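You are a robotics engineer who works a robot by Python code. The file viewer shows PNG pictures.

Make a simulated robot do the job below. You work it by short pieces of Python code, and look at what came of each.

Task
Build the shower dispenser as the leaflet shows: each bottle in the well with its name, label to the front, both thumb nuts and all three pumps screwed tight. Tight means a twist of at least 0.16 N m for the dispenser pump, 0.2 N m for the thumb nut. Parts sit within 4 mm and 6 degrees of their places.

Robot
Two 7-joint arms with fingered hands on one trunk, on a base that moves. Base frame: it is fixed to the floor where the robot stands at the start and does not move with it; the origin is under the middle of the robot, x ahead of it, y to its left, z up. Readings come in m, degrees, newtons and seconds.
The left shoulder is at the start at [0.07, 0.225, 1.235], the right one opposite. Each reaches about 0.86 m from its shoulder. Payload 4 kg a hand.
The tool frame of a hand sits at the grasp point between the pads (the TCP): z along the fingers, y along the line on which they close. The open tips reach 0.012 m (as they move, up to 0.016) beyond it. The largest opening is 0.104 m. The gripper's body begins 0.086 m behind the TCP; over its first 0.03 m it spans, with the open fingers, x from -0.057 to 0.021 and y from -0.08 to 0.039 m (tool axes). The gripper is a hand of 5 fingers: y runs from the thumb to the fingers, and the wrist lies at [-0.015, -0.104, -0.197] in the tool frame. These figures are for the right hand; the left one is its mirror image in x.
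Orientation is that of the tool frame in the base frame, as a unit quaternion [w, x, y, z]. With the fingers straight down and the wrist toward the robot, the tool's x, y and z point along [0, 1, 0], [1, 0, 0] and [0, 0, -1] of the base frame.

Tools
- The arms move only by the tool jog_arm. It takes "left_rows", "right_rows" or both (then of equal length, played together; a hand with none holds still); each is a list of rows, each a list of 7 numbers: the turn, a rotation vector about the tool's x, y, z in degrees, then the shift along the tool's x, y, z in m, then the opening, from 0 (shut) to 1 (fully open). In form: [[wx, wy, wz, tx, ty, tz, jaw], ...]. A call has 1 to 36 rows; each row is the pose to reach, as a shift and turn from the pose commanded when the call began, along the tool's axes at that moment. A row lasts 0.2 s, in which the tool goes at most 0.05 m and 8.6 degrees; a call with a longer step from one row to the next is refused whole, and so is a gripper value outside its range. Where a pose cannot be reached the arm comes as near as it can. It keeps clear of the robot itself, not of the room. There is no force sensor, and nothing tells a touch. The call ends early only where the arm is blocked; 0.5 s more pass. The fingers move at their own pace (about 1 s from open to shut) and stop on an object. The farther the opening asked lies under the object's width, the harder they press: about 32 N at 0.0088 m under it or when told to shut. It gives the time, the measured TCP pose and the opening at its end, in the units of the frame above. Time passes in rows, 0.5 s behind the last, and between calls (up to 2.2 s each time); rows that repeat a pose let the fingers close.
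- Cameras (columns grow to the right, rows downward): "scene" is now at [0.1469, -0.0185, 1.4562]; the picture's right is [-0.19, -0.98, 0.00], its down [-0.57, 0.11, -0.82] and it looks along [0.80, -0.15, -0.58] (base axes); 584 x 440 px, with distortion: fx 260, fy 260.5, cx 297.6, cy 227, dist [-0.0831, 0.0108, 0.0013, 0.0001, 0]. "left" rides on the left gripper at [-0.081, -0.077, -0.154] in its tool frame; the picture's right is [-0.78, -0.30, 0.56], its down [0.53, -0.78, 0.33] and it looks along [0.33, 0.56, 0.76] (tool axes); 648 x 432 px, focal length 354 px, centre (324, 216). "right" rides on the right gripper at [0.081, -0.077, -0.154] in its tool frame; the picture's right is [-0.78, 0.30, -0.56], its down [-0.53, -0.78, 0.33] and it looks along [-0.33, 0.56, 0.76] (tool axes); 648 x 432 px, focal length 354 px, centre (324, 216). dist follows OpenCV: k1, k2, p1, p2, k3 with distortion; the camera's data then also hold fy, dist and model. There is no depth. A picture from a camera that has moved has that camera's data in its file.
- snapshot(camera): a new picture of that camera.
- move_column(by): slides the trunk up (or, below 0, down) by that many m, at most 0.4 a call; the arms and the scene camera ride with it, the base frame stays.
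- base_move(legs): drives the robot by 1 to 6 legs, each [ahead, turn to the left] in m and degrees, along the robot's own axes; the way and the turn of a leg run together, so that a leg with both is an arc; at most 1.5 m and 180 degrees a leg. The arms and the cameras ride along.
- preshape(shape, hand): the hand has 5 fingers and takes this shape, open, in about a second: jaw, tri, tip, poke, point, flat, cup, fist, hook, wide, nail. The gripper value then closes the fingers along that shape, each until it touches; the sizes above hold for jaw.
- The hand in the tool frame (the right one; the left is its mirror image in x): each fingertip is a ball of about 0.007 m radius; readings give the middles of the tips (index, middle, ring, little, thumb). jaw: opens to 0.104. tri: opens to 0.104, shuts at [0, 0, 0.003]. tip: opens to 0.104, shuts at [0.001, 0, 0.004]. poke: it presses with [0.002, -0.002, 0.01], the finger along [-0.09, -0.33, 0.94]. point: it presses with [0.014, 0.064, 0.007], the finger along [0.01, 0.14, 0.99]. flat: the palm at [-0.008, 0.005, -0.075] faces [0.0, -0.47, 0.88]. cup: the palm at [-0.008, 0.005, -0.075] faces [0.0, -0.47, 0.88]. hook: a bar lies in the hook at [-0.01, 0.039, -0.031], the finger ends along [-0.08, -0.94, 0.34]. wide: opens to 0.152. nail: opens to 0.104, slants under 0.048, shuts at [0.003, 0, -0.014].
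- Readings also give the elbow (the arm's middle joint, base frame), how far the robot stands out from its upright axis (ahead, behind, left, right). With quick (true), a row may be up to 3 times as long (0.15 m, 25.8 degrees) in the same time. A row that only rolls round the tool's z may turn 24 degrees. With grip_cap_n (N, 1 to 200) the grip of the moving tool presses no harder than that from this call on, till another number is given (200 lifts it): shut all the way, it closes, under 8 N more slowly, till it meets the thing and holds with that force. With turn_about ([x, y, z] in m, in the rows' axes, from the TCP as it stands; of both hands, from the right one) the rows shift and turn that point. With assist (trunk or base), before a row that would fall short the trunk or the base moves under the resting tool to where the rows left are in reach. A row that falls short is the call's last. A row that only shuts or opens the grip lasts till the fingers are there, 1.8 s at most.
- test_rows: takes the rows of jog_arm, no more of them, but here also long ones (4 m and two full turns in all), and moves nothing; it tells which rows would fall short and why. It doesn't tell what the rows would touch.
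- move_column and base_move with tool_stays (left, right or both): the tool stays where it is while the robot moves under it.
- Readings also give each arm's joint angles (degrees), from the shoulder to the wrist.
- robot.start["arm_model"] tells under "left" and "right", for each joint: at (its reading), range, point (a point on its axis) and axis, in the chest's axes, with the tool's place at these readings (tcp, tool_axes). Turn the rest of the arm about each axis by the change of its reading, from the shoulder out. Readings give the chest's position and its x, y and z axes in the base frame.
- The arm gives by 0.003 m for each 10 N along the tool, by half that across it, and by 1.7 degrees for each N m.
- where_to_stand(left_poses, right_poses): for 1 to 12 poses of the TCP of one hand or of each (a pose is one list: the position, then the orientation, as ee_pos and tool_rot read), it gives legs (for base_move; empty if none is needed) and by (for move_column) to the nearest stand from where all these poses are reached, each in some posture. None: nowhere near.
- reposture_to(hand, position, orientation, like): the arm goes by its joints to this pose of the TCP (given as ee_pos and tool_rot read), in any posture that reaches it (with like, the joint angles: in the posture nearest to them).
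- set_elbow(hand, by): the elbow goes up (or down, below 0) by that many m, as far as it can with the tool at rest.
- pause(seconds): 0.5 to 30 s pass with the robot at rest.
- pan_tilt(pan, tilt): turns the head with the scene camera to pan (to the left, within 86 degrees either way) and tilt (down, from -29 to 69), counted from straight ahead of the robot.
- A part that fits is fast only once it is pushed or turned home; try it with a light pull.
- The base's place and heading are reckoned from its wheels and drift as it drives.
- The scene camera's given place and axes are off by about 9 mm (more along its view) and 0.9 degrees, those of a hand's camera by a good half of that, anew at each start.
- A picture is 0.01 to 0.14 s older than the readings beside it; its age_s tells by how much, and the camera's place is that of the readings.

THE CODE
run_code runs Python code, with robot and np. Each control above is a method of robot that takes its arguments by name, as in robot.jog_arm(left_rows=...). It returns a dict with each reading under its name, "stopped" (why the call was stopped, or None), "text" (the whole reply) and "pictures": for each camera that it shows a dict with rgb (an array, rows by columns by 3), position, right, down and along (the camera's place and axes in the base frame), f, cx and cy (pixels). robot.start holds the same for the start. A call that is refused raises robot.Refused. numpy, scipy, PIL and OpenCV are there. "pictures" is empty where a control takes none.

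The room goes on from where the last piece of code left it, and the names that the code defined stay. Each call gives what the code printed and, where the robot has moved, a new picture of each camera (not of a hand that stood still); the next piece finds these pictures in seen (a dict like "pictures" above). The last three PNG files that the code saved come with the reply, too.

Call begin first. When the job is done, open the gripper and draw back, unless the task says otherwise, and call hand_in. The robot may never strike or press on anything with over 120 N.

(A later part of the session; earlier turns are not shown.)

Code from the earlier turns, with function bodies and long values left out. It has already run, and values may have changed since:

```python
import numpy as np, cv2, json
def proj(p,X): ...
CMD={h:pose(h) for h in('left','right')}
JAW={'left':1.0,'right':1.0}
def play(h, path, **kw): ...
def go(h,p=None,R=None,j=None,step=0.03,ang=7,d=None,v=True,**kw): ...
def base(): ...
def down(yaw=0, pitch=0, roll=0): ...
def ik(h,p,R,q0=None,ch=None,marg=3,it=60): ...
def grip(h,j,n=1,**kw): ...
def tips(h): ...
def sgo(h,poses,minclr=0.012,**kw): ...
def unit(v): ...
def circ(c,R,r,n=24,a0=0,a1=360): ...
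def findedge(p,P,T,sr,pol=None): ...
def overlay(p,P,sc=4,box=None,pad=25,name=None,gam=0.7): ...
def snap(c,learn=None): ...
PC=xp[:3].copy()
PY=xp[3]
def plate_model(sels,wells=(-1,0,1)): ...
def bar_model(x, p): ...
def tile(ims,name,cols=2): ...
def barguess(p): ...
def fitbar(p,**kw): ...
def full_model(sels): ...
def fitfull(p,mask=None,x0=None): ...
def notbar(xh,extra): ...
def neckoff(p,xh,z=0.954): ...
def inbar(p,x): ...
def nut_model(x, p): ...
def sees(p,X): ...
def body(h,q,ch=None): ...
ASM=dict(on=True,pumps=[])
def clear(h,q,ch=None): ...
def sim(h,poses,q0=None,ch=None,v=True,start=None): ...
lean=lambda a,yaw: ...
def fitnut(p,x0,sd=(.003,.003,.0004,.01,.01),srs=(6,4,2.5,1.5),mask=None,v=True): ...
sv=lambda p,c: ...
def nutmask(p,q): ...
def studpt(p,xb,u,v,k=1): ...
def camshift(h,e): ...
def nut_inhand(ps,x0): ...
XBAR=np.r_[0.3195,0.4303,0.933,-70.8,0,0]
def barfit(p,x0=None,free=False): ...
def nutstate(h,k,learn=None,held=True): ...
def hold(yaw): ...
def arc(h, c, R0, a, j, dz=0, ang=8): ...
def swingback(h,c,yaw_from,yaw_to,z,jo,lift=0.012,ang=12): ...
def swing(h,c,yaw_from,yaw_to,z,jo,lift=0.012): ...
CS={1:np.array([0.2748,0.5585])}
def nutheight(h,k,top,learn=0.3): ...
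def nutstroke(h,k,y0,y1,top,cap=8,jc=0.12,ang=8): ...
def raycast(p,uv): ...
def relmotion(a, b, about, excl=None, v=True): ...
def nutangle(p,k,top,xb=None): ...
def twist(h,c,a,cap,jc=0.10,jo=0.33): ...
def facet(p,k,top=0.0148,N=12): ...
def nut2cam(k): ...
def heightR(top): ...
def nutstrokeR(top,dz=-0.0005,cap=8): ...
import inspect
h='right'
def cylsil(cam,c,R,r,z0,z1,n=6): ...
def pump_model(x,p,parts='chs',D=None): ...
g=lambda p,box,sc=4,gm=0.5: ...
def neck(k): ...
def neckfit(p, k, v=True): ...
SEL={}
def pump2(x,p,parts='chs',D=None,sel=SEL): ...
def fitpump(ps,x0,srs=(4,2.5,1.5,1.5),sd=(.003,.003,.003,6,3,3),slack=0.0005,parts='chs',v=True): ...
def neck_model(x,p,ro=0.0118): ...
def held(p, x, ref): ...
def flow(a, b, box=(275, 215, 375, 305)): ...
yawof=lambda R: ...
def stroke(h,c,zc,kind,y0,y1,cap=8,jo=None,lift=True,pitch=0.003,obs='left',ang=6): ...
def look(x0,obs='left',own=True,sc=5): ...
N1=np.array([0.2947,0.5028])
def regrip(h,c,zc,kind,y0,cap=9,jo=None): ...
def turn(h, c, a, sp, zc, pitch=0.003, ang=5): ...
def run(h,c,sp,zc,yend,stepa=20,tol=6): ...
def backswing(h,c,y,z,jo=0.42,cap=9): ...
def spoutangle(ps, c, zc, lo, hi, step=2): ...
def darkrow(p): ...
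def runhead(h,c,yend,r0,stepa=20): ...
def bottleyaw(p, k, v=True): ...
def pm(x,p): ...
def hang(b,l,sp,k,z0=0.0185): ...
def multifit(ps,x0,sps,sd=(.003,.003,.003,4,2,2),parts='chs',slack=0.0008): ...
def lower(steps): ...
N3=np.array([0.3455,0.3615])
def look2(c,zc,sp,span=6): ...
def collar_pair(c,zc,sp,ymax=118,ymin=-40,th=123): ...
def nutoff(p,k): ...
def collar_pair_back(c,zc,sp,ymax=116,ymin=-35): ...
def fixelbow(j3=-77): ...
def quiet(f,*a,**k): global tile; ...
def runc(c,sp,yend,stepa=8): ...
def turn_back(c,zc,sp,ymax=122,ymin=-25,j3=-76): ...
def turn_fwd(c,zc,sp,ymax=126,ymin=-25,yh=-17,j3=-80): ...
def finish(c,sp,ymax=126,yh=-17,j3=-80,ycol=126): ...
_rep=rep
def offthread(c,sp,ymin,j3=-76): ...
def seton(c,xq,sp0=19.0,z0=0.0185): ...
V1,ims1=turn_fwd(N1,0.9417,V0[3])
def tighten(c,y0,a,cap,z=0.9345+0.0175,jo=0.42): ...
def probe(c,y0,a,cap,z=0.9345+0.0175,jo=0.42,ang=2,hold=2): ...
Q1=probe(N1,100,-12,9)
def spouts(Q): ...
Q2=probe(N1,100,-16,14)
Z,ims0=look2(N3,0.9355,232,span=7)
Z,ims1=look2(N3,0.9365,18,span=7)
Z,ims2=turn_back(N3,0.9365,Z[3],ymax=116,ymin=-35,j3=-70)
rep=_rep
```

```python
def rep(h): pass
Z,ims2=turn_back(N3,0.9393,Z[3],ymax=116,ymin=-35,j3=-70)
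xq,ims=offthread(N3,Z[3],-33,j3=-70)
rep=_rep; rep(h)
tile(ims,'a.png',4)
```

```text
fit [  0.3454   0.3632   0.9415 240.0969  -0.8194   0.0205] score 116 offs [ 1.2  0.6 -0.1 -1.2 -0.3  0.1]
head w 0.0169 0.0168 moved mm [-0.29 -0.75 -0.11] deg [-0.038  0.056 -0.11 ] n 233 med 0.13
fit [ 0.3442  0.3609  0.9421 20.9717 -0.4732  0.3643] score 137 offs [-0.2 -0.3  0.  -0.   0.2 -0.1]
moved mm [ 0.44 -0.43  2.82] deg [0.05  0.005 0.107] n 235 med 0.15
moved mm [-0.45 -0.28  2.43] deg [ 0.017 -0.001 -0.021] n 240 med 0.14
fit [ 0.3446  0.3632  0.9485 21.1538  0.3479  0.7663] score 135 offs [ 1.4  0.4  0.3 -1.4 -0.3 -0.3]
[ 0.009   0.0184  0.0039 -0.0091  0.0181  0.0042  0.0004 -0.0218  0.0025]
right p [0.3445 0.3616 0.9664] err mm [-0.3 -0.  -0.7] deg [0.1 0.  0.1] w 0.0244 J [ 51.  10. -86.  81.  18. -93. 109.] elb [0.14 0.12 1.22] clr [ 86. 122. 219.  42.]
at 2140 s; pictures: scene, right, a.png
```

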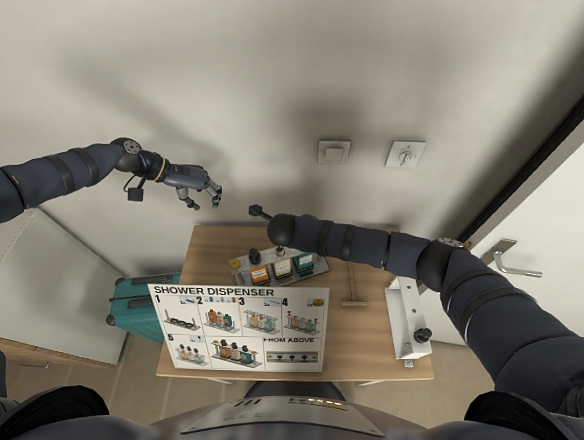

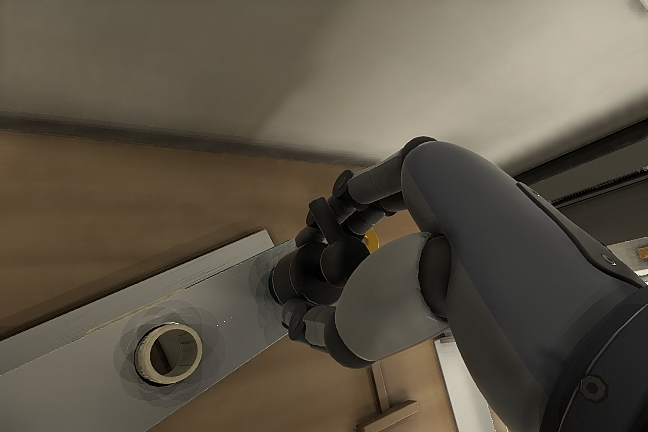

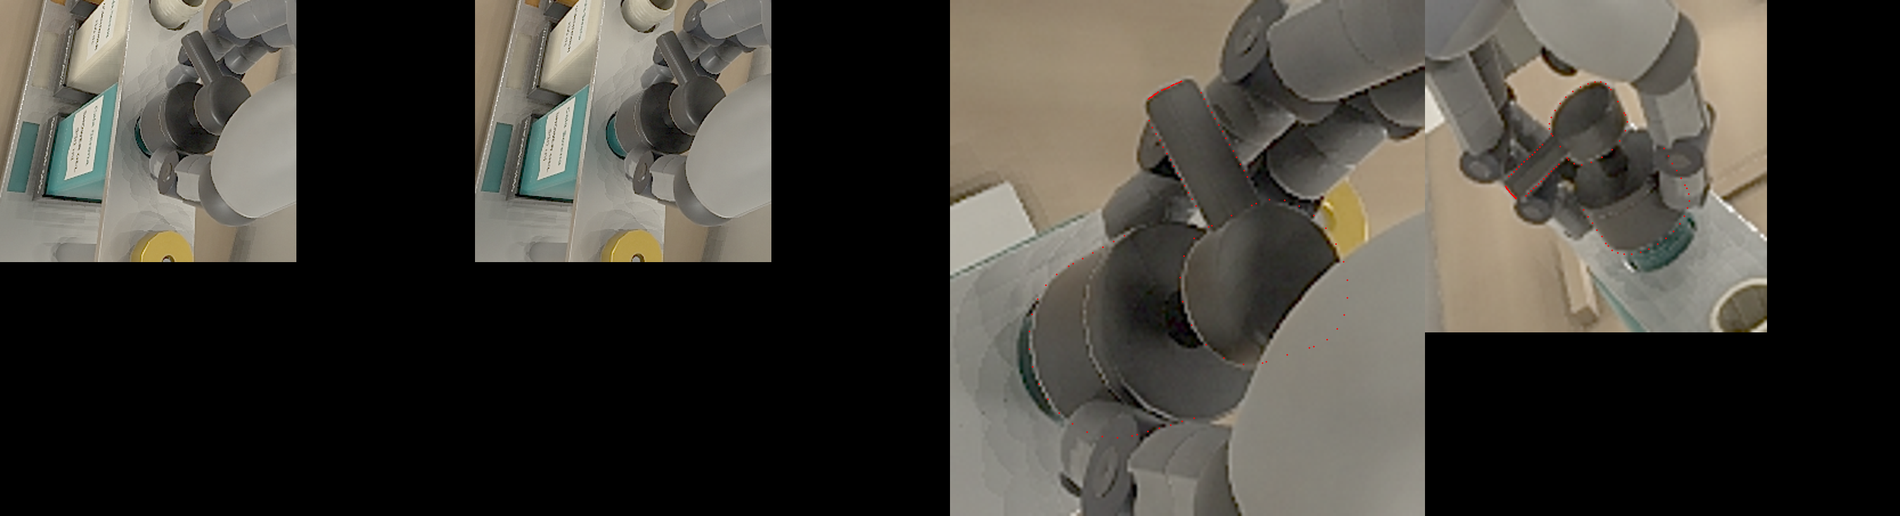

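```python
def rep(h): pass
XS,V0,ims=seton(N3,xq,18.0)
V1,ims1=turn_fwd(N3,0.9417,V0[3],ymax=116,ymin=-38,yh=-33,j3=-80)
V2,ims2=turn_fwd(N3,0.9387,V1[3],ymax=116,ymin=-38,yh=-33,j3=-80)
rep=_rep; rep(h)
tile(ims+ims1[:1]+ims2[:1],'a.png',6)
```

```text
fit [ 0.3462  0.3601  0.944  17.3681  0.6126  0.3247] score 129 offs [ 1.4  0.4  0.2 -1.4 -0.3 -0.2]
moved mm [-0.18  0.7  -3.19] deg [ 0.036 -0.049 -0.592] n 135 med 0.46
fit [ 0.3458  0.3609  0.9413 17.4574  0.3066  0.5008] score 125 offs [ 1.3  0.1  0.3 -1.3 -0.1 -0.5]
fit [ 0.3454  0.3624  0.9425  9.0645 -0.5934  0.5783] score 185 offs [ 1.   0.4  0.2 -1.  -0.2 -0.1]
head w 0.0163 0.0159 moved mm [-0.29  0.2   0.3 ] deg [-0.07  -0.024 -0.35 ] n 169 med 0.30
fit [  0.345    0.3633   0.9426 212.4986  -0.4773  -0.2593] score 103 offs [ 0.9  0.3  0.  -1.  -0.   0.3]
Traceback (most recent call last):
  File "code180", line 3, in <module>
    V1,ims1=turn_fwd(N3,0.9417,V0[3],ymax=116,ymin=-38,yh=-33,j3=-80)
            ~~~~~~~~^^^^^^^^^^^^^^^^^^^^^^^^^^^^^^^^^^^^^^^^^^^^^^^^^
  File "code166", line 9, in turn_fwd
    e=sp+360+(yh-y0)*0.975; x,ims=look2(c,zc-0.0012,e); assert abs(x[3]-e)<12
                                                               ^^^^^^^^^^^^^^
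AssertionError
at 2172 s; pictures: scene, right
```

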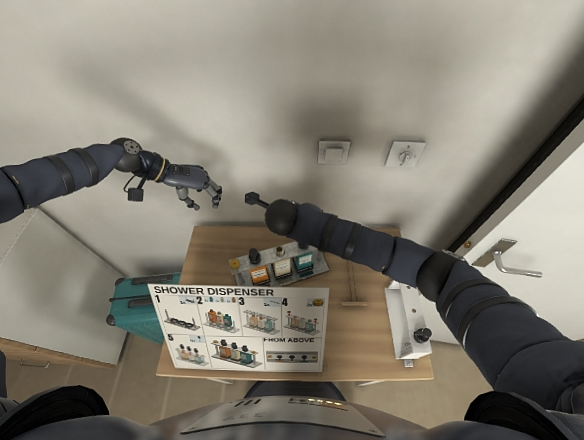

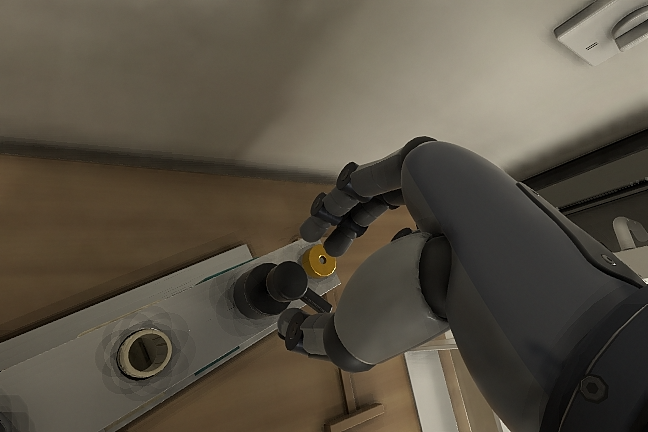

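```python
def turn_fwd(c,zc,sp,ymax=126,ymin=-25,yh=-17,j3=-80,skip=None):
    if skip is None:
        sgo(h,[(np.r_[c,zc+0.085],down(10))],v=False,ang=8); fixelbow(j3)
        y0=min(ymax,sp+103); stroke(h,c,zc,'head',y0,yh,cap=8); e=sp+360+(yh-y0)*0.975
    else: e=skip
    sgo(h,[(np.r_[c,zc+0.078],down(30)),(np.r_[c,zc+0.078],down(min(ymax,e-125)))],v=False,ang=8)
    x,ims=look2(c,zc-0.0012,e); assert abs(x[3]-e)<12
    x=quiet(collar_pair,c,zc-0.0014,x[3],ymax,ymin); assert abs(x[3]-(ymin+48))<12
    return x,ims
V1,ims1=turn_fwd(N3,0.9417,V0[3],ymax=116,ymin=-38,yh=-33,j3=-80,skip=227)
V2,ims2=turn_fwd(N3,0.9387,V1[3],ymax=116,ymin=-38,yh=-33,j3=-80)
rep=_rep; rep(h)
tile(ims1+ims2,'a.png',6)
```

```text
fit [  0.3451   0.3613   0.9413 230.4468   0.4749  -0.8934] score 135 offs [-0.1 -0.2  0.4  0.   0.2 -0.2]
fit [ 0.3453  0.3626  0.9397 11.4048 -0.4212  0.5502] score 178 offs [ 0.5  0.3  0.2 -0.5 -0.1  0. ]
head w 0.0182 0.0165 moved mm [ 0.26 -0.71 -0.21] deg [0.053 0.058 0.057] n 169 med 0.24
fit [  0.3447   0.3597   0.9376 231.4233  -1.1889  -0.7999] score 138 offs [ 0.  -0.5  0.  -0.2  0.2 -0. ]
fit [ 0.3456  0.3619  0.9366  9.3921 -0.5308  0.996 ] score 185 offs [ 0.8  0.3  0.5 -0.8 -0.2 -0.3]
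right p [0.3451 0.3604 1.0116] err mm [-0.2 -1.3  0.7] deg [-0.   0.2 -0.2] w 0.0582 J [  42.    7.  -67.   85.    5. -104.   97.] elb [0.11 0.14 1.19] clr [ 92. 123. 250.  77.]
at 2245 s; pictures: scene, right, a.png
```

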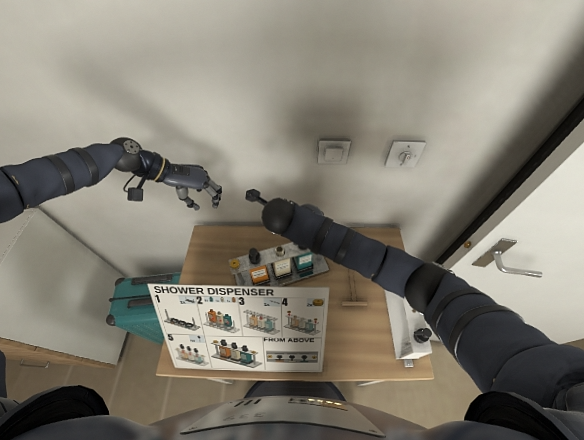

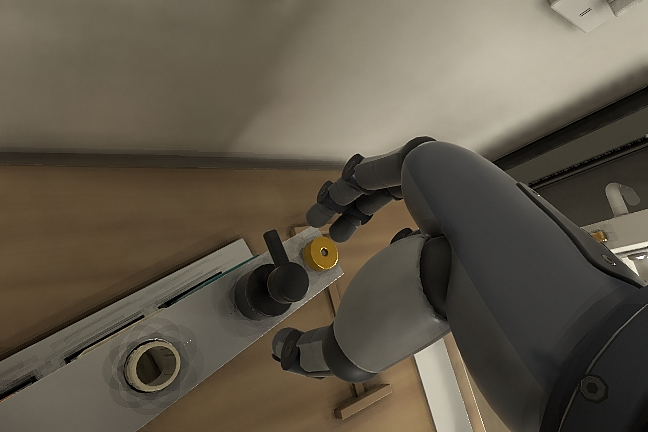

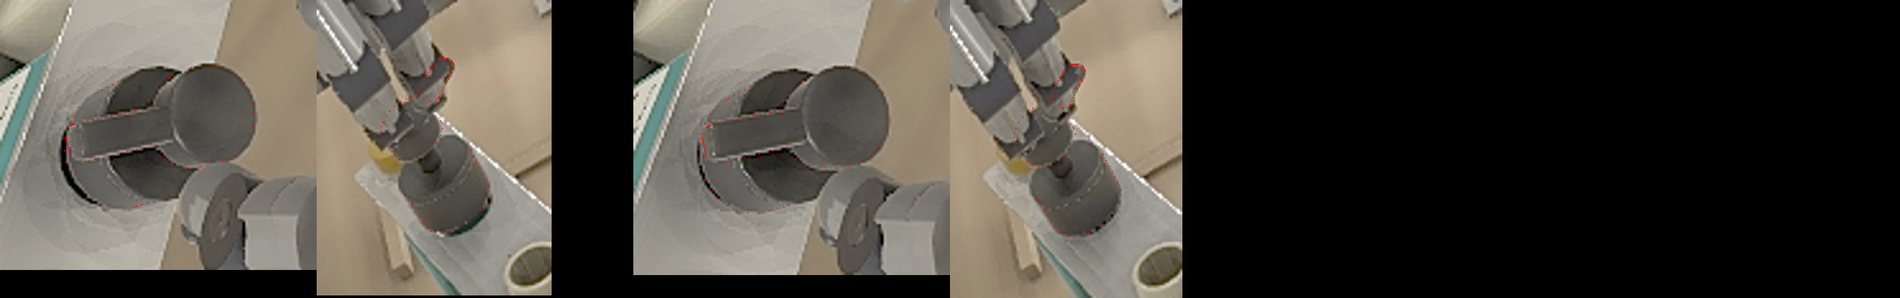

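```python
sp,ims=finish(N3,V2[3],ymax=114,yh=-25,ycol=118); print(sp)
tile(ims,'a.png',4)
```

```text
right p [0.3458 0.3617 1.0207] err mm [0. 0. 0.] deg [0. 0. 0.] w 0.0582 J [ 52.  25. -80.  98.  21. -72.  68.] elb [0.13 0.04 1.24] clr [121. 114. 166.  86.]
right p [0.3439 0.361  0.9836] err mm [-1.7 -0.2 -1.3] deg [-0.2  0.   0.4] w 0.0184 J [ 62.  17. -86.  57. 108. -65. -85.] elb [0.17 0.08 1.28] clr [145.  68. 173.  45.]
98 (np.int64(272), 49) 0.0178
83 (np.int64(273), 55) 0.0177
68 (np.int64(274), 57) 0.0172
53 (np.int64(274), 45) 0.0172
38 (np.int64(282), 52) 0.0159
23 (np.int64(282), 66) 0.0152
8 (np.int64(282), 72) 0.0152
-7 (np.int64(281), 98) 0.0153
-22 (np.int64(280), 65) 0.0152
-25 (np.int64(280), 62) 0.0166
fit [  0.3452   0.3631   0.9366 237.7319  -0.6623  -0.0976] score 117 offs [ 0.4  0.7 -0.2 -0.5 -0.4  0.4]
right p [0.3451 0.3601 0.9536] err mm [-0.5 -1.1 -0.9] deg [0.3 0.2 0.3] w 0.0257 J [ 60.  12. -85.  47. 109. -68. -95.] elb [0.17 0.12 1.27] clr [144.  59. 199.  19.]
hand yaw 110.2 spout 234.9 rel 124.8 score 52 w 0.0251 xyz [0.3448 0.3618 0.9342]
hand yaw 102.5 spout 228.2 rel 125.8 score 47 w 0.025 xyz [0.3445 0.3621 0.9333]
hand yaw 94.1 spout 230.6 rel 136.5 score 42 w 0.0259 xyz [0.3447 0.3614 0.9339]
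STOP
230.5965349083982
at 2280 s; pictures: scene, right, a.png
```

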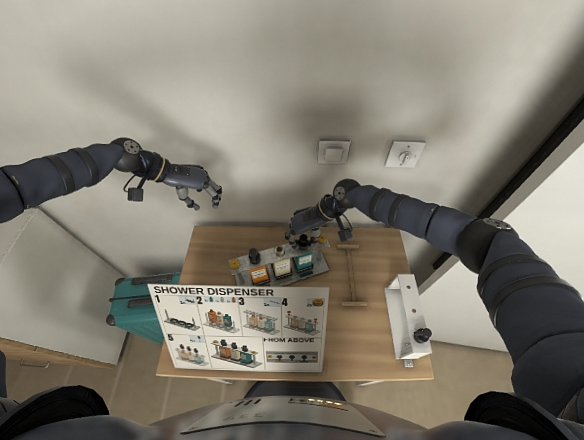

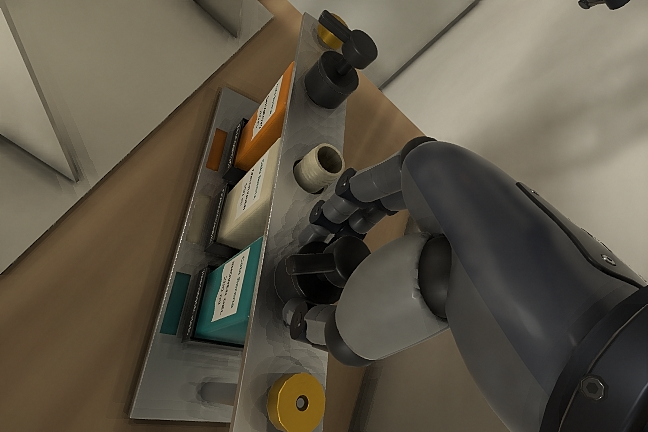

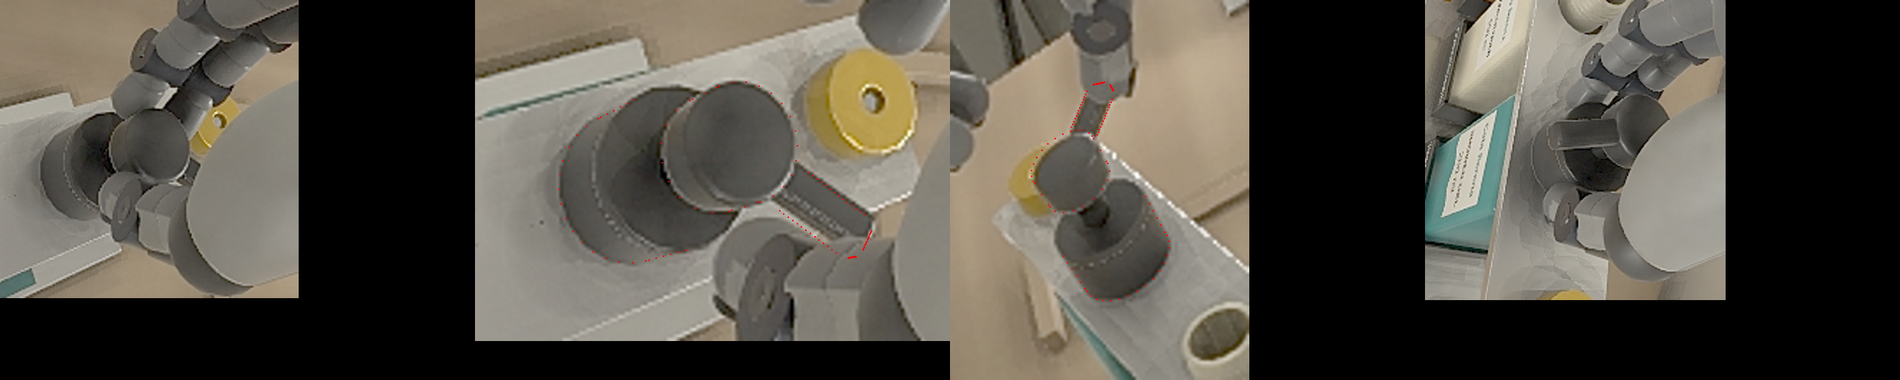

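```python
p=backswing(h,N3,118,0.9345+0.0185); spouts([p])
seq,sp=runc(N3,218,80,stepa=6)
tile([g(p,(230,190,400,360),2.75) for p in seq[-4:]],'a.png',4)
```

```text
hand,spout,score [(118.1, 217.4, 49)]
hand yaw 112.2 spout 213.4 rel 101.2 score 53 w 0.0256 xyz [0.3453 0.3627 0.9327]
hand yaw 106.2 spout 208.5 rel 102.3 score 52 w 0.0256 xyz [0.3453 0.3634 0.9325]
hand yaw 100.3 spout 200.1 rel 99.8 score 53 w 0.0256 xyz [0.3452 0.3629 0.9329]
hand yaw 94.2 spout 194.5 rel 100.3 score 51 w 0.0256 xyz [0.3453 0.3633 0.933 ]
hand yaw 88.0 spout 191.3 rel 103.3 score 53 w 0.0248 xyz [0.3459 0.3628 0.9327]
hand yaw 82.0 spout 183.5 rel 101.4 score 53 w 0.0252 xyz [0.345  0.3634 0.9323]
hand yaw 79.9 spout 181.7 rel 101.8 score 52 w 0.0252 xyz [0.3453 0.3631 0.9325]
at 2290 s; pictures: scene, right, a.png
```

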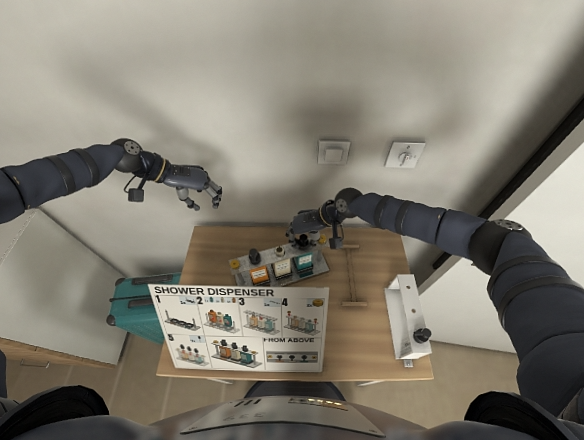

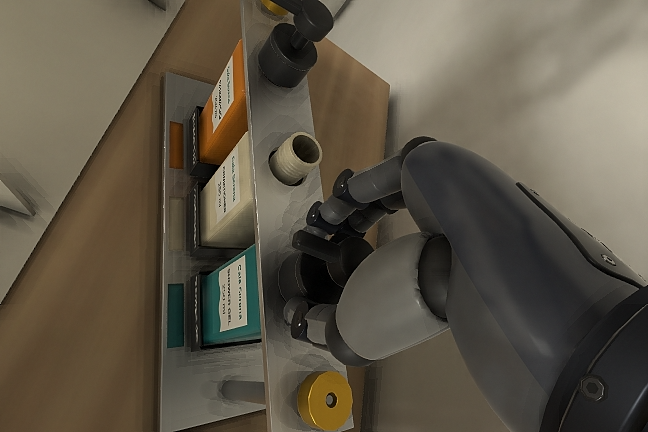

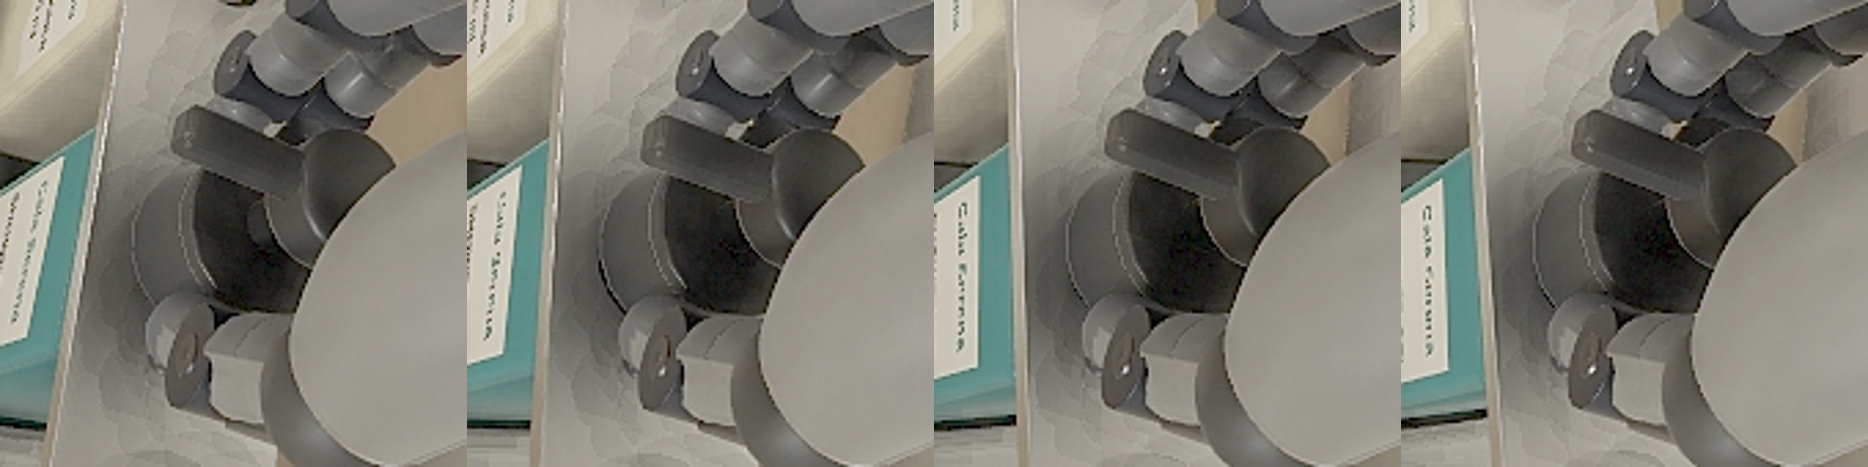

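```python
seq,sp=runc(N3,sp,30,stepa=6)
tile([g(p,(230,190,400,360),2.75) for p in seq[-4:]],'a.png',4)
```

```text
hand yaw 74.3 spout 175.8 rel 101.5 score 52 w 0.0252 xyz [0.3463 0.363  0.9318]
hand yaw 68.2 spout 170.0 rel 101.8 score 52 w 0.0252 xyz [0.3465 0.3627 0.9327]
hand yaw 62.2 spout 165.0 rel 102.8 score 53 w 0.0252 xyz [0.3469 0.3621 0.9325]
hand yaw 56.3 spout 165.3 rel 109.0 score 52 w 0.0254 xyz [0.3471 0.3616 0.9332]
hand yaw 50.6 spout 162.3 rel 111.7 score 41 w 0.0255 xyz [0.3446 0.361  0.9314]
hand yaw 44.7 spout 163.9 rel 119.2 score 38 w 0.0259 xyz [0.3421 0.3618 0.9319]
hand yaw 38.8 spout 161.1 rel 122.3 score 36 w 0.0258 xyz [0.3415 0.3611 0.9324]
hand yaw 32.3 spout 166.4 rel 134.1 score 24 w 0.0254 xyz [0.3395 0.3638 0.9317]
hand yaw 30.5 spout 158.7 rel 128.1 score 37 w 0.025 xyz [0.3396 0.3642 0.9313]
at 2298 s; pictures: scene, right, a.png
```

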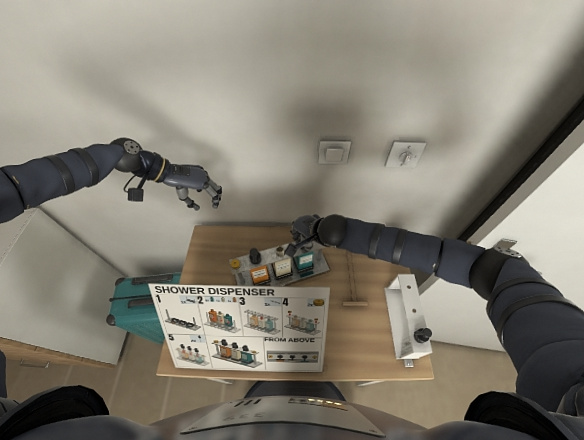

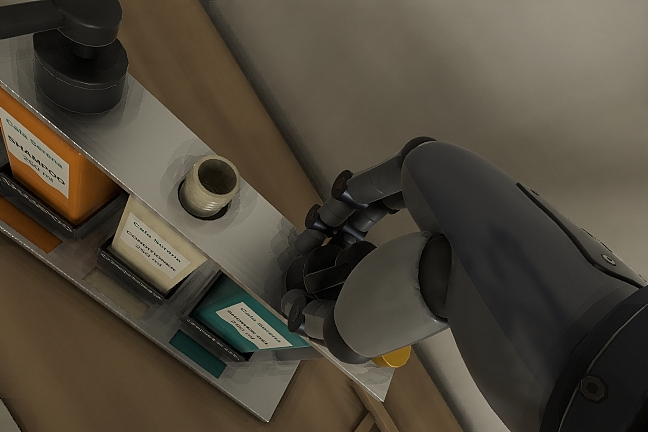

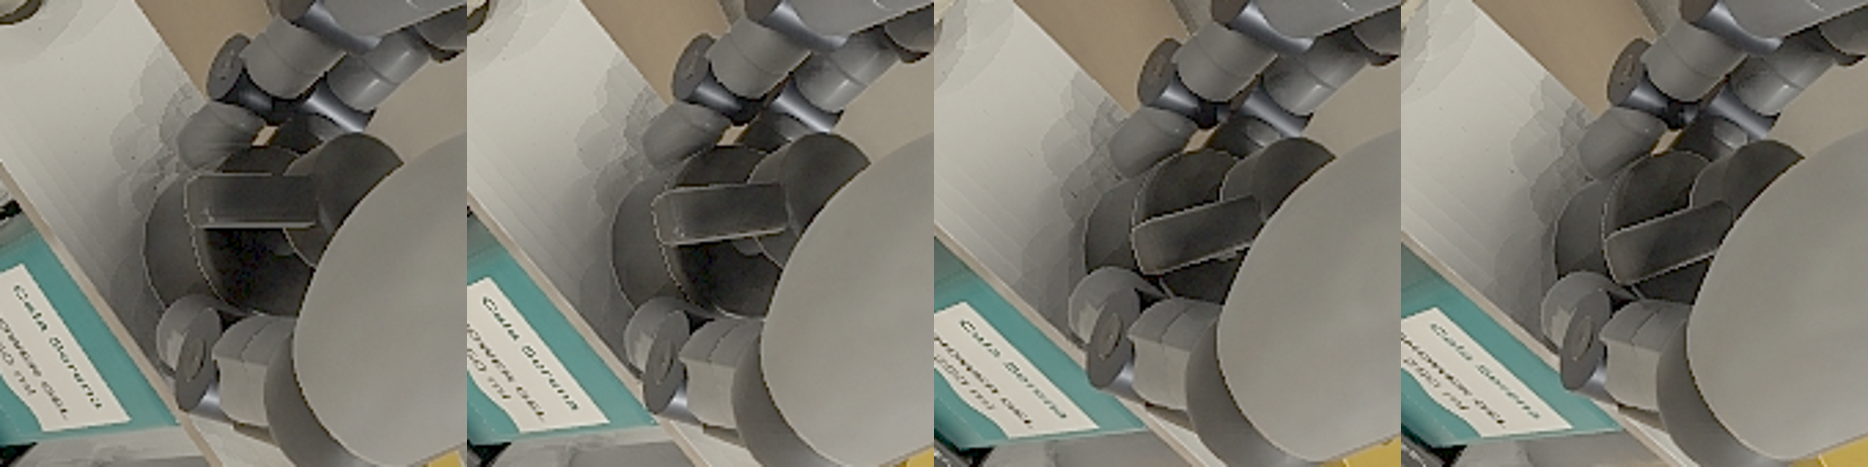

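```python
p3=snap(h); grip(h,0.56,n=4); p4=snap(h); relmotion(p3,p4,CMD[h][0]); rep(h)
go(h,d=[0,0,0.08],step=0.014)
pr=snap(h); pl=snap('left'); print(base())
ims=[]
for p in(pr,pl):
    P=np.vstack([full_model({})(np.r_[PC,PY],p)[0],circ(neck(0),np.eye(3),0.0092,20)[0]]+[circ(np.r_[CS[k],0.9478],np.eye(3),0.013,20)[0] for k in(1,-1)])
    ims.append(overlay(p,P,2.2,pad=15))
tile(ims,'a.png')
```

```text
moved mm [ 1.43 -4.29 -0.92] deg [-0.118 -0.052 -0.68 ] n 257 med 0.44
right p [0.344  0.3594 0.9501] err mm [-1.3 -2.  -2.2] deg [0.  0.2 0. ] w 0.0576 J [ 50.  26. -85.  88.  27. -48.  48.] elb [0.12 0.03 1.23] clr [ 60. 119. 169.  29.]
right p [0.344  0.3595 1.0311] err mm [-1.3 -1.8 -1.2] deg [0.  0.2 0. ] w 0.0576 J [ 56.  30. -82.  99.  34. -58.  48.] elb [0.14 0.02 1.27] clr [125. 112. 147.  95.]
(np.float64(-0.18749484245716794), np.float64(0.38408137476868637), np.float64(0.70000000000001))
Traceback (most recent call last):
  File "code185", line 6, in <module>
    P=np.vstack([full_model({})(np.r_[PC,PY],p)[0],circ(neck(0),np.eye(3),0.0092,20)[0]]+[circ(np.r_[CS[k],0.9478],np.eye(3),0.013,20)[0] for k in(1,-1)])
                 ~~~~~~~~~~~~~~^^^^^^^^^^^^^^^^
  File "code61", line 5, in m
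    P,T,pol=pm(x[:4],p); R=Rz(x[3]); E=[]
            ~~^^^^^^^^^
  File "code37", line 8, in m
    R=Rz(x[3]); hl,hw,wo,wh,t=x[4:9] if len(x)>4 else [PD[k] for k in('hl','hw','wo','wh','t')]
                                                       ~~^^^
KeyError: 'hl'
at 2302 s; pictures: scene, right
```

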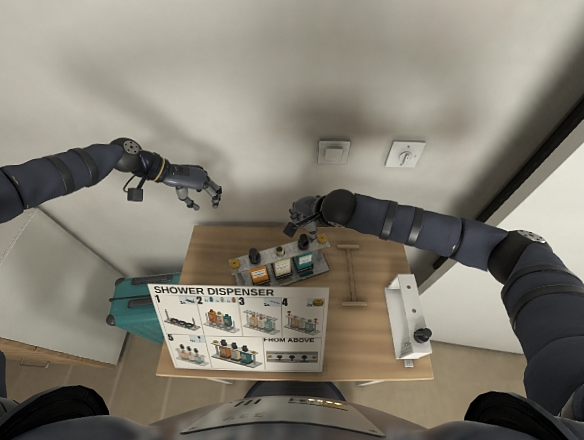

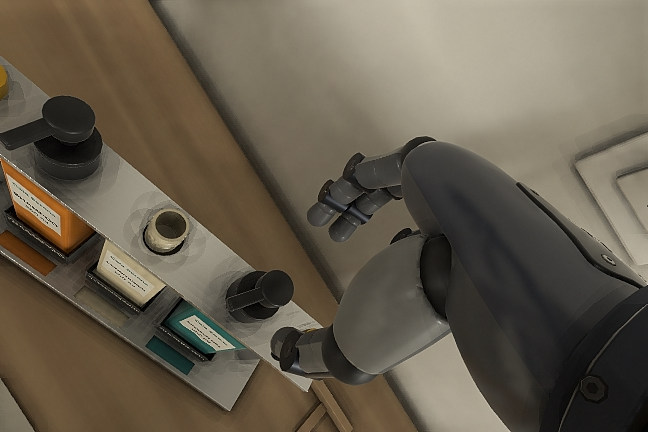

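```python
import pickle
try:
    rf=pickle.load(open('ref.pkl','rb')); print(type(rf), list(rf.keys()) if isinstance(rf,dict) else len(rf))
except Exception as e: print(e)
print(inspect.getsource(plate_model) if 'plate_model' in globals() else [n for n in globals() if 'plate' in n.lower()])
ims=[]
for p in(pr,pl):
    xb=barfit(p); print(p['cam'],'bar',xb.round(4),'nuts',[(nutoff(p,k)[:2]*1000).round(1) for k in(1,-1)]); neckfit(p,0)
    P=np.vstack([bar_model(XBAR,p)[0],circ(neck(0),np.eye(3),0.0092,20)[0]]+[circ(np.r_[CS[k],0.9478],np.eye(3),0.013,20)[0] for k in(1,-1)])
    ims.append(overlay(p,P,2.4,pad=15))
tile(ims,'a.png'); print(XBAR)
F3,_=look2(N3,0.9345,163,span=5)
```

```text
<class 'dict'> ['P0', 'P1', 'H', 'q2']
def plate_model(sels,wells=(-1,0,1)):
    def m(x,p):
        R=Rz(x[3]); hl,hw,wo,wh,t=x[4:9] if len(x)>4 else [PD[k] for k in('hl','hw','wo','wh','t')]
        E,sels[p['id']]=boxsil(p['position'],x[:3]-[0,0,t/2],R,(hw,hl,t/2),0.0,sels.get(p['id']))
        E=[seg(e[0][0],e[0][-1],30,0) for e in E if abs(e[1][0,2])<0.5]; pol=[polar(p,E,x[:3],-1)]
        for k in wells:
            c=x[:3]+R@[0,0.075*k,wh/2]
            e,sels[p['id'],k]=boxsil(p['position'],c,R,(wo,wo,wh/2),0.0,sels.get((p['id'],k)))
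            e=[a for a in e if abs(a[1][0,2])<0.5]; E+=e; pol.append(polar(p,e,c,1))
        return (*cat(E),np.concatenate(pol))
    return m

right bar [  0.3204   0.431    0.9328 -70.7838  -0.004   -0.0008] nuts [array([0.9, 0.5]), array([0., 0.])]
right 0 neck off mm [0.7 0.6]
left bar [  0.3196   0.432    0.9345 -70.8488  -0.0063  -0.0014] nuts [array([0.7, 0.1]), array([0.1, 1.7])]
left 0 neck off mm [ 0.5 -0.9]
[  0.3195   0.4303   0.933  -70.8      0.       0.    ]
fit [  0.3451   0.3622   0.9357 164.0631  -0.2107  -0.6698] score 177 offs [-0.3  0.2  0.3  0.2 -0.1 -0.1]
at 2302 s; pictures: a.png
```

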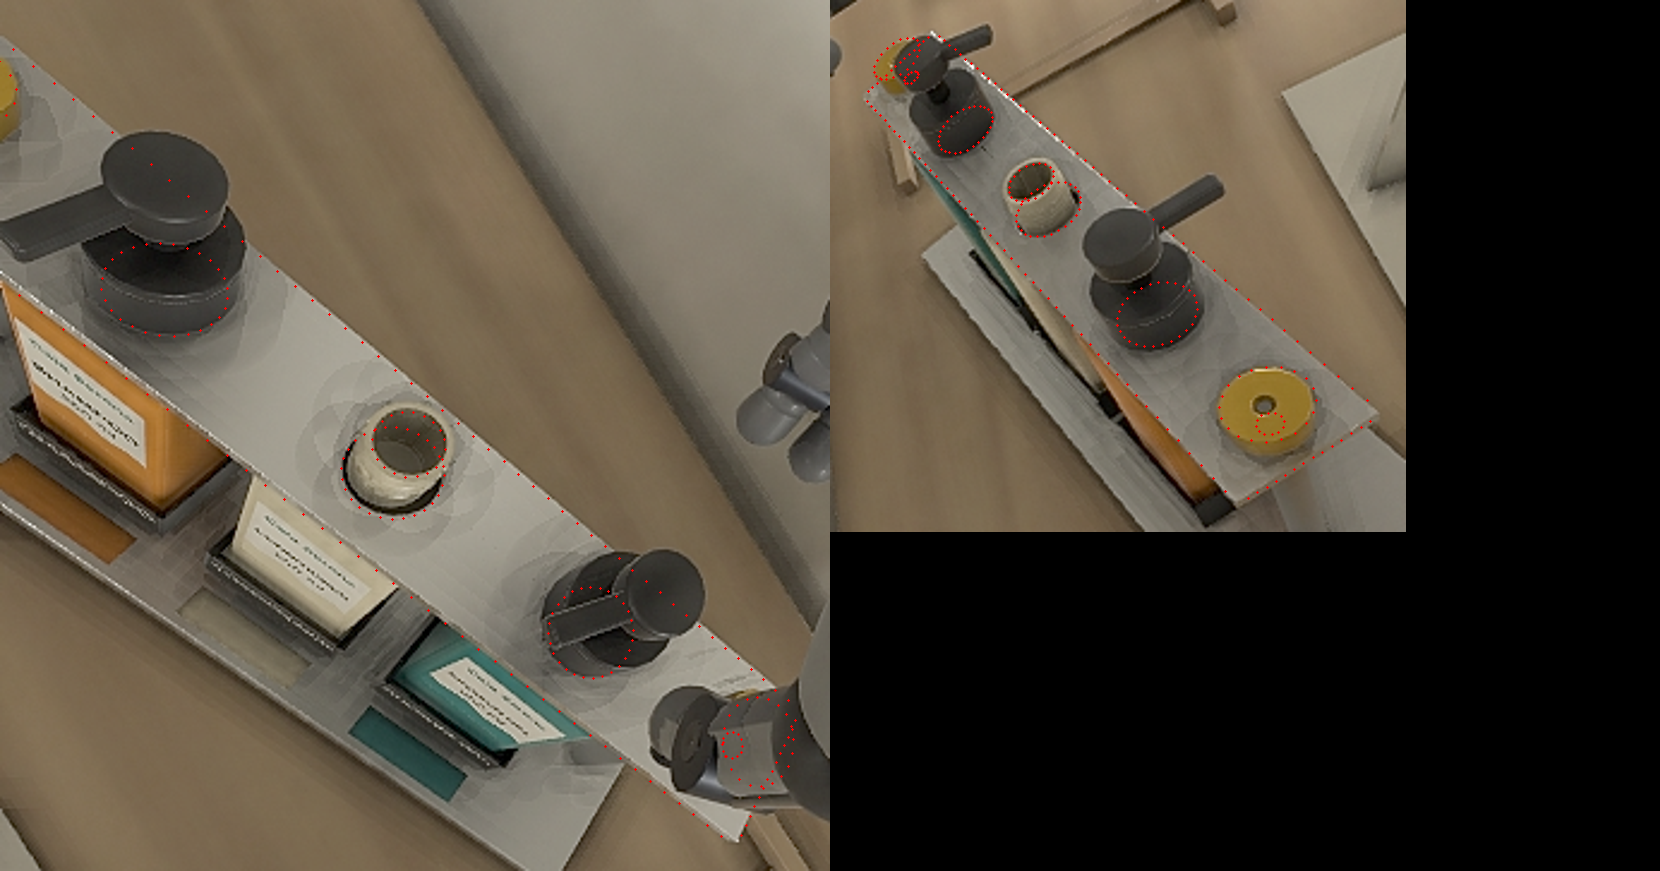

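```python
def rep(h): pass
S=regrip(h,N3,0.9335,'collar',72,cap=14)
play(h,arc(h,N3,CMD[h][1],40,JAW[h],dz=0.0003,ang=4)); p=snap(h); spouts([S[2],p])
p=backswing(h,N3,112,0.953); spouts([p])
seq=[]
for i in range(7):
    play(h,arc(h,N3,CMD[h][1],-7,JAW[h],dz=-0.00005,ang=3.5)); seq.append(snap(h))
spouts(seq)
Q=probe(N3,78,-16,14); spouts([Q[0],Q[1],Q[-1]])
rep=_rep; rep(h)
tile([g(p,(230,190,400,360),2.75) for p in seq[-2:]+Q[:2]],'a.png',4)
```

```text
hand,spout,score [(72.0, 167.2, 53), (111.7, 213.4, 47)]
hand,spout,score [(111.9, 218.2, 47)]
hand,spout,score [(105.3, 212.0, 46), (98.1, 205.1, 46), (91.4, 205.2, 50), (84.3, 191.1, 46), (77.5, 192.6, 46), (70.5, 193.1, 42), (63.1, 183.4, 36)]
cap 14 tips before [  8.6  19.1  -9.6  21.3  -0.2 -20. ]
   to rest: mm [ 0.15  0.2  -0.11] deg [-0.081  0.101 -0.561] tips [  8.4  20.9  -9.2  19.9  -2.8 -19.5]
   to rest: mm [ 0.08  0.22 -0.08] deg [-0.034  0.042 -0.311] tips [  8.3  19.6  -9.2  19.9  -1.4 -19.9]
   to rest: mm [ 0.13  0.04 -0.08] deg [-0.016  0.018 -0.334] tips [  8.3  19.6  -9.2  19.9  -1.4 -19.9]
hand,spout,score [(78.0, 191.8, 44), (62.2, 189.2, 49), (61.9, 190.5, 49)]
right p [0.345  0.3592 0.951 ] err mm [-0.4 -2.  -1. ] deg [ 0.  -0.2 -0.1] w 0.0435 J [ 62.  27. -98.  80.  70. -29.  -4.] elb [0.15 0.03 1.28] clr [ 62. 114. 143.  31.]
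at 2329 s; pictures: scene, right, a.png
```

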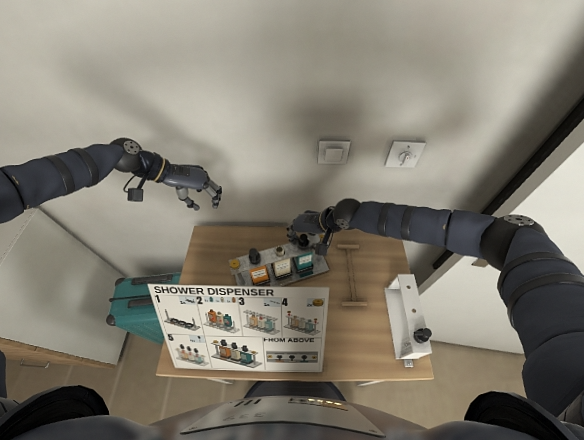

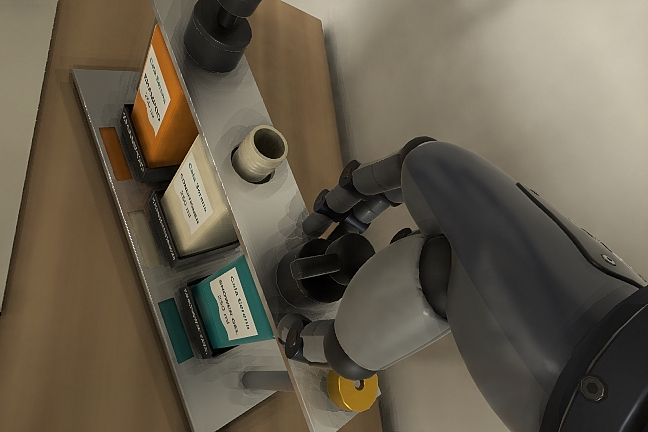

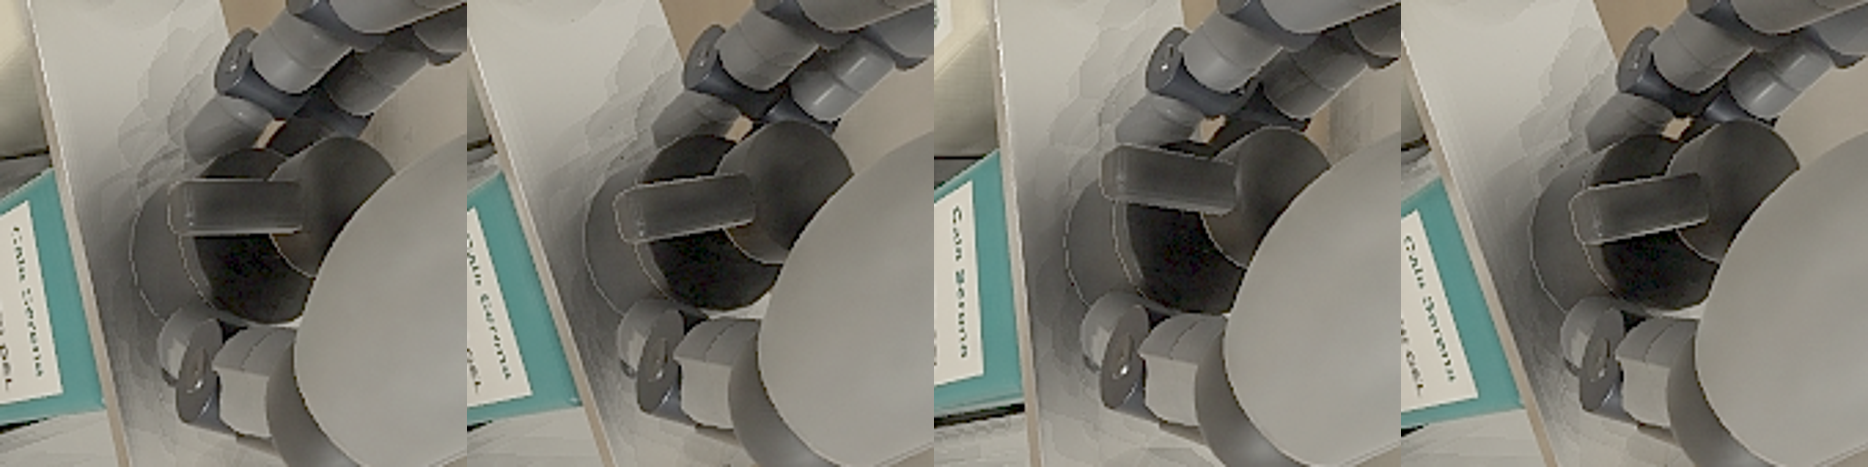

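```python
p=backswing(h,N3,110,0.9525,cap=11); l0=snap('left')
go(h,d=[0,0,0.002],step=0.001,v=False); p1=snap(h); l1=snap('left'); relmotion(p,p1,CMD[h][0])
seq=[]
for i in range(6):
    play(h,arc(h,N3,CMD[h][1],-7,JAW[h],ang=3.5)); seq.append(snap(h))
spouts([p1]+seq); print(tips(h)[[0,1,4]].ravel())
tile([g(p,(230,190,400,360),2.75) for p in [p1]+seq[1::2]],'a.png',4)
```

```text
moved mm [ 0.45 -0.35  0.1 ] deg [-0.089  0.016 -0.156] n 233 med 0.13
hand,spout,score [(110.0, 190.2, 40), (103.2, 190.7, 44), (96.2, 190.3, 49), (89.3, 192.2, 46), (82.6, 179.5, 40), (75.8, 193.7, 35), (68.5, 161.6, 32)]
[ 0.0093  0.014   0.0033 -0.0086  0.0212  0.0045  0.0061 -0.0165  0.0018]
at 2339 s; pictures: scene, right, a.png
```

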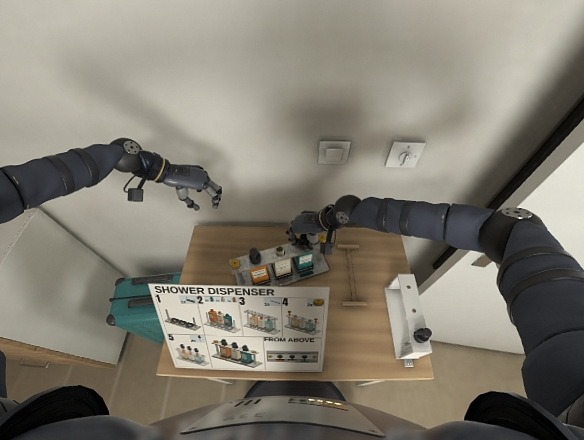

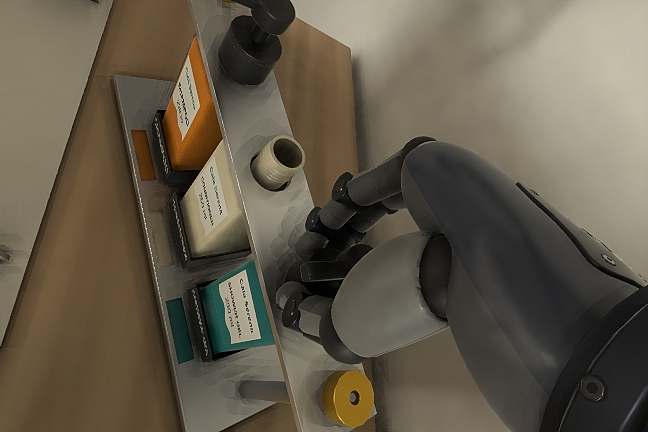

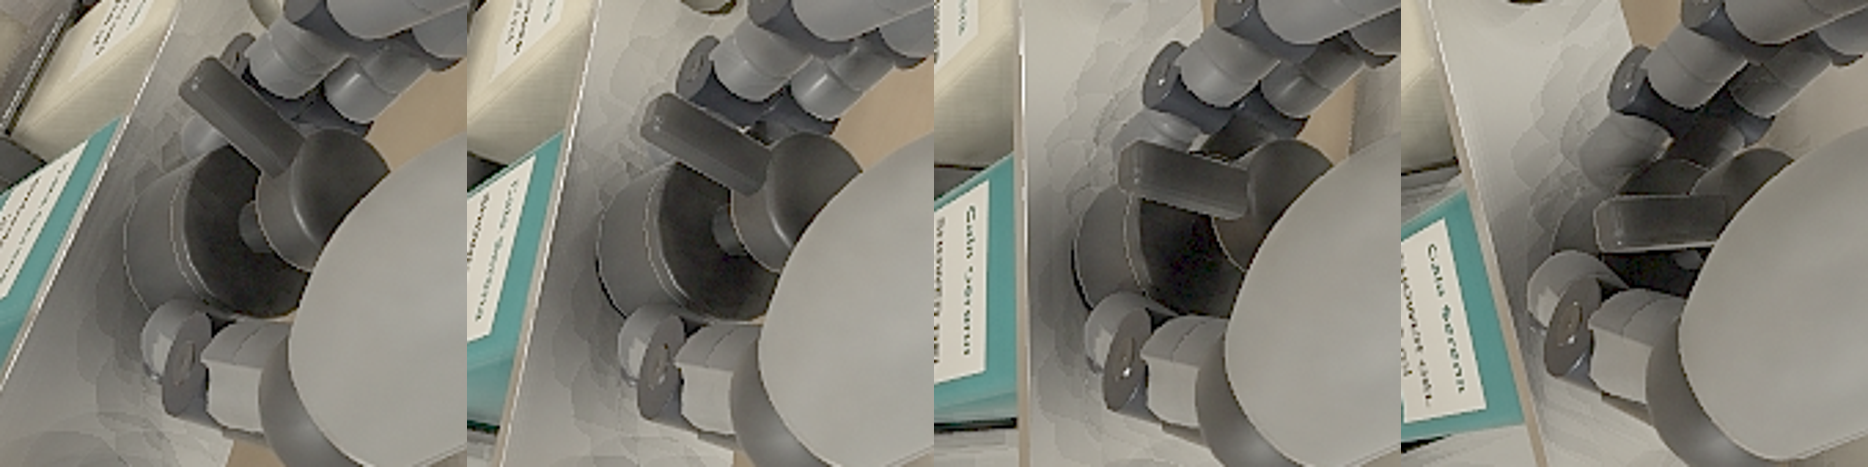

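```python
grip(h,0.5,n=4); go(h,np.r_[N3,1.04],step=0.014)
ASM['pumps']=[1,-1]
F3,_=look2(N3,0.9345,190,span=5)
cands=[]
for yaw in(-70,-85,-100,-115):
  for pit in(35,48,60):
    for X in(0.36,0.39,0.42):
      for Y in(0.60,0.63,0.66):
        for Z in(0.89,0.91,0.93):
            R=down(yaw,pit); p=np.array([X,Y,Z]); cam=p+R@np.array([-0.081,-0.077,-0.154])
            if not 0.945<cam[2]<0.985: continue
            q,e,pts=ik('left',p,R,it=80)
            if e>0.001: continue
            cl=clear('left',q)
            if cl.min()<0.02: continue
            al=R@unit(np.array([0.33,0.56,0.76])); d=np.r_[N1,0.935]-cam
            cands.append((round(cam[2],3),yaw,pit,p,cam.round(3),round(np.degrees(np.arccos(al@unit(d)))),round(np.linalg.norm(d),3),(cl*1000).round(0),q.round(0)))
print(len(cands))
for c_ in sorted(cands,key=lambda c:c[0])[:12]: print(c_)
```

```text
right p [0.3457 0.3617 1.0398] err mm [ 0.2  0.2 -0.2] deg [-0.3 -0.1  0.1] w 0.0514 J [  74.   31. -100.   89.   81.  -35.   -9.] elb [0.17 0.01 1.34] clr [135. 106. 117. 102.]
fit [  0.3448   0.3609   0.9346 191.4012  -0.6806  -0.7073] score 175 offs [ 0.7 -0.3  0.6 -0.8  0.2 -0.6]
0
at 2342 s; pictures: scene, right
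```

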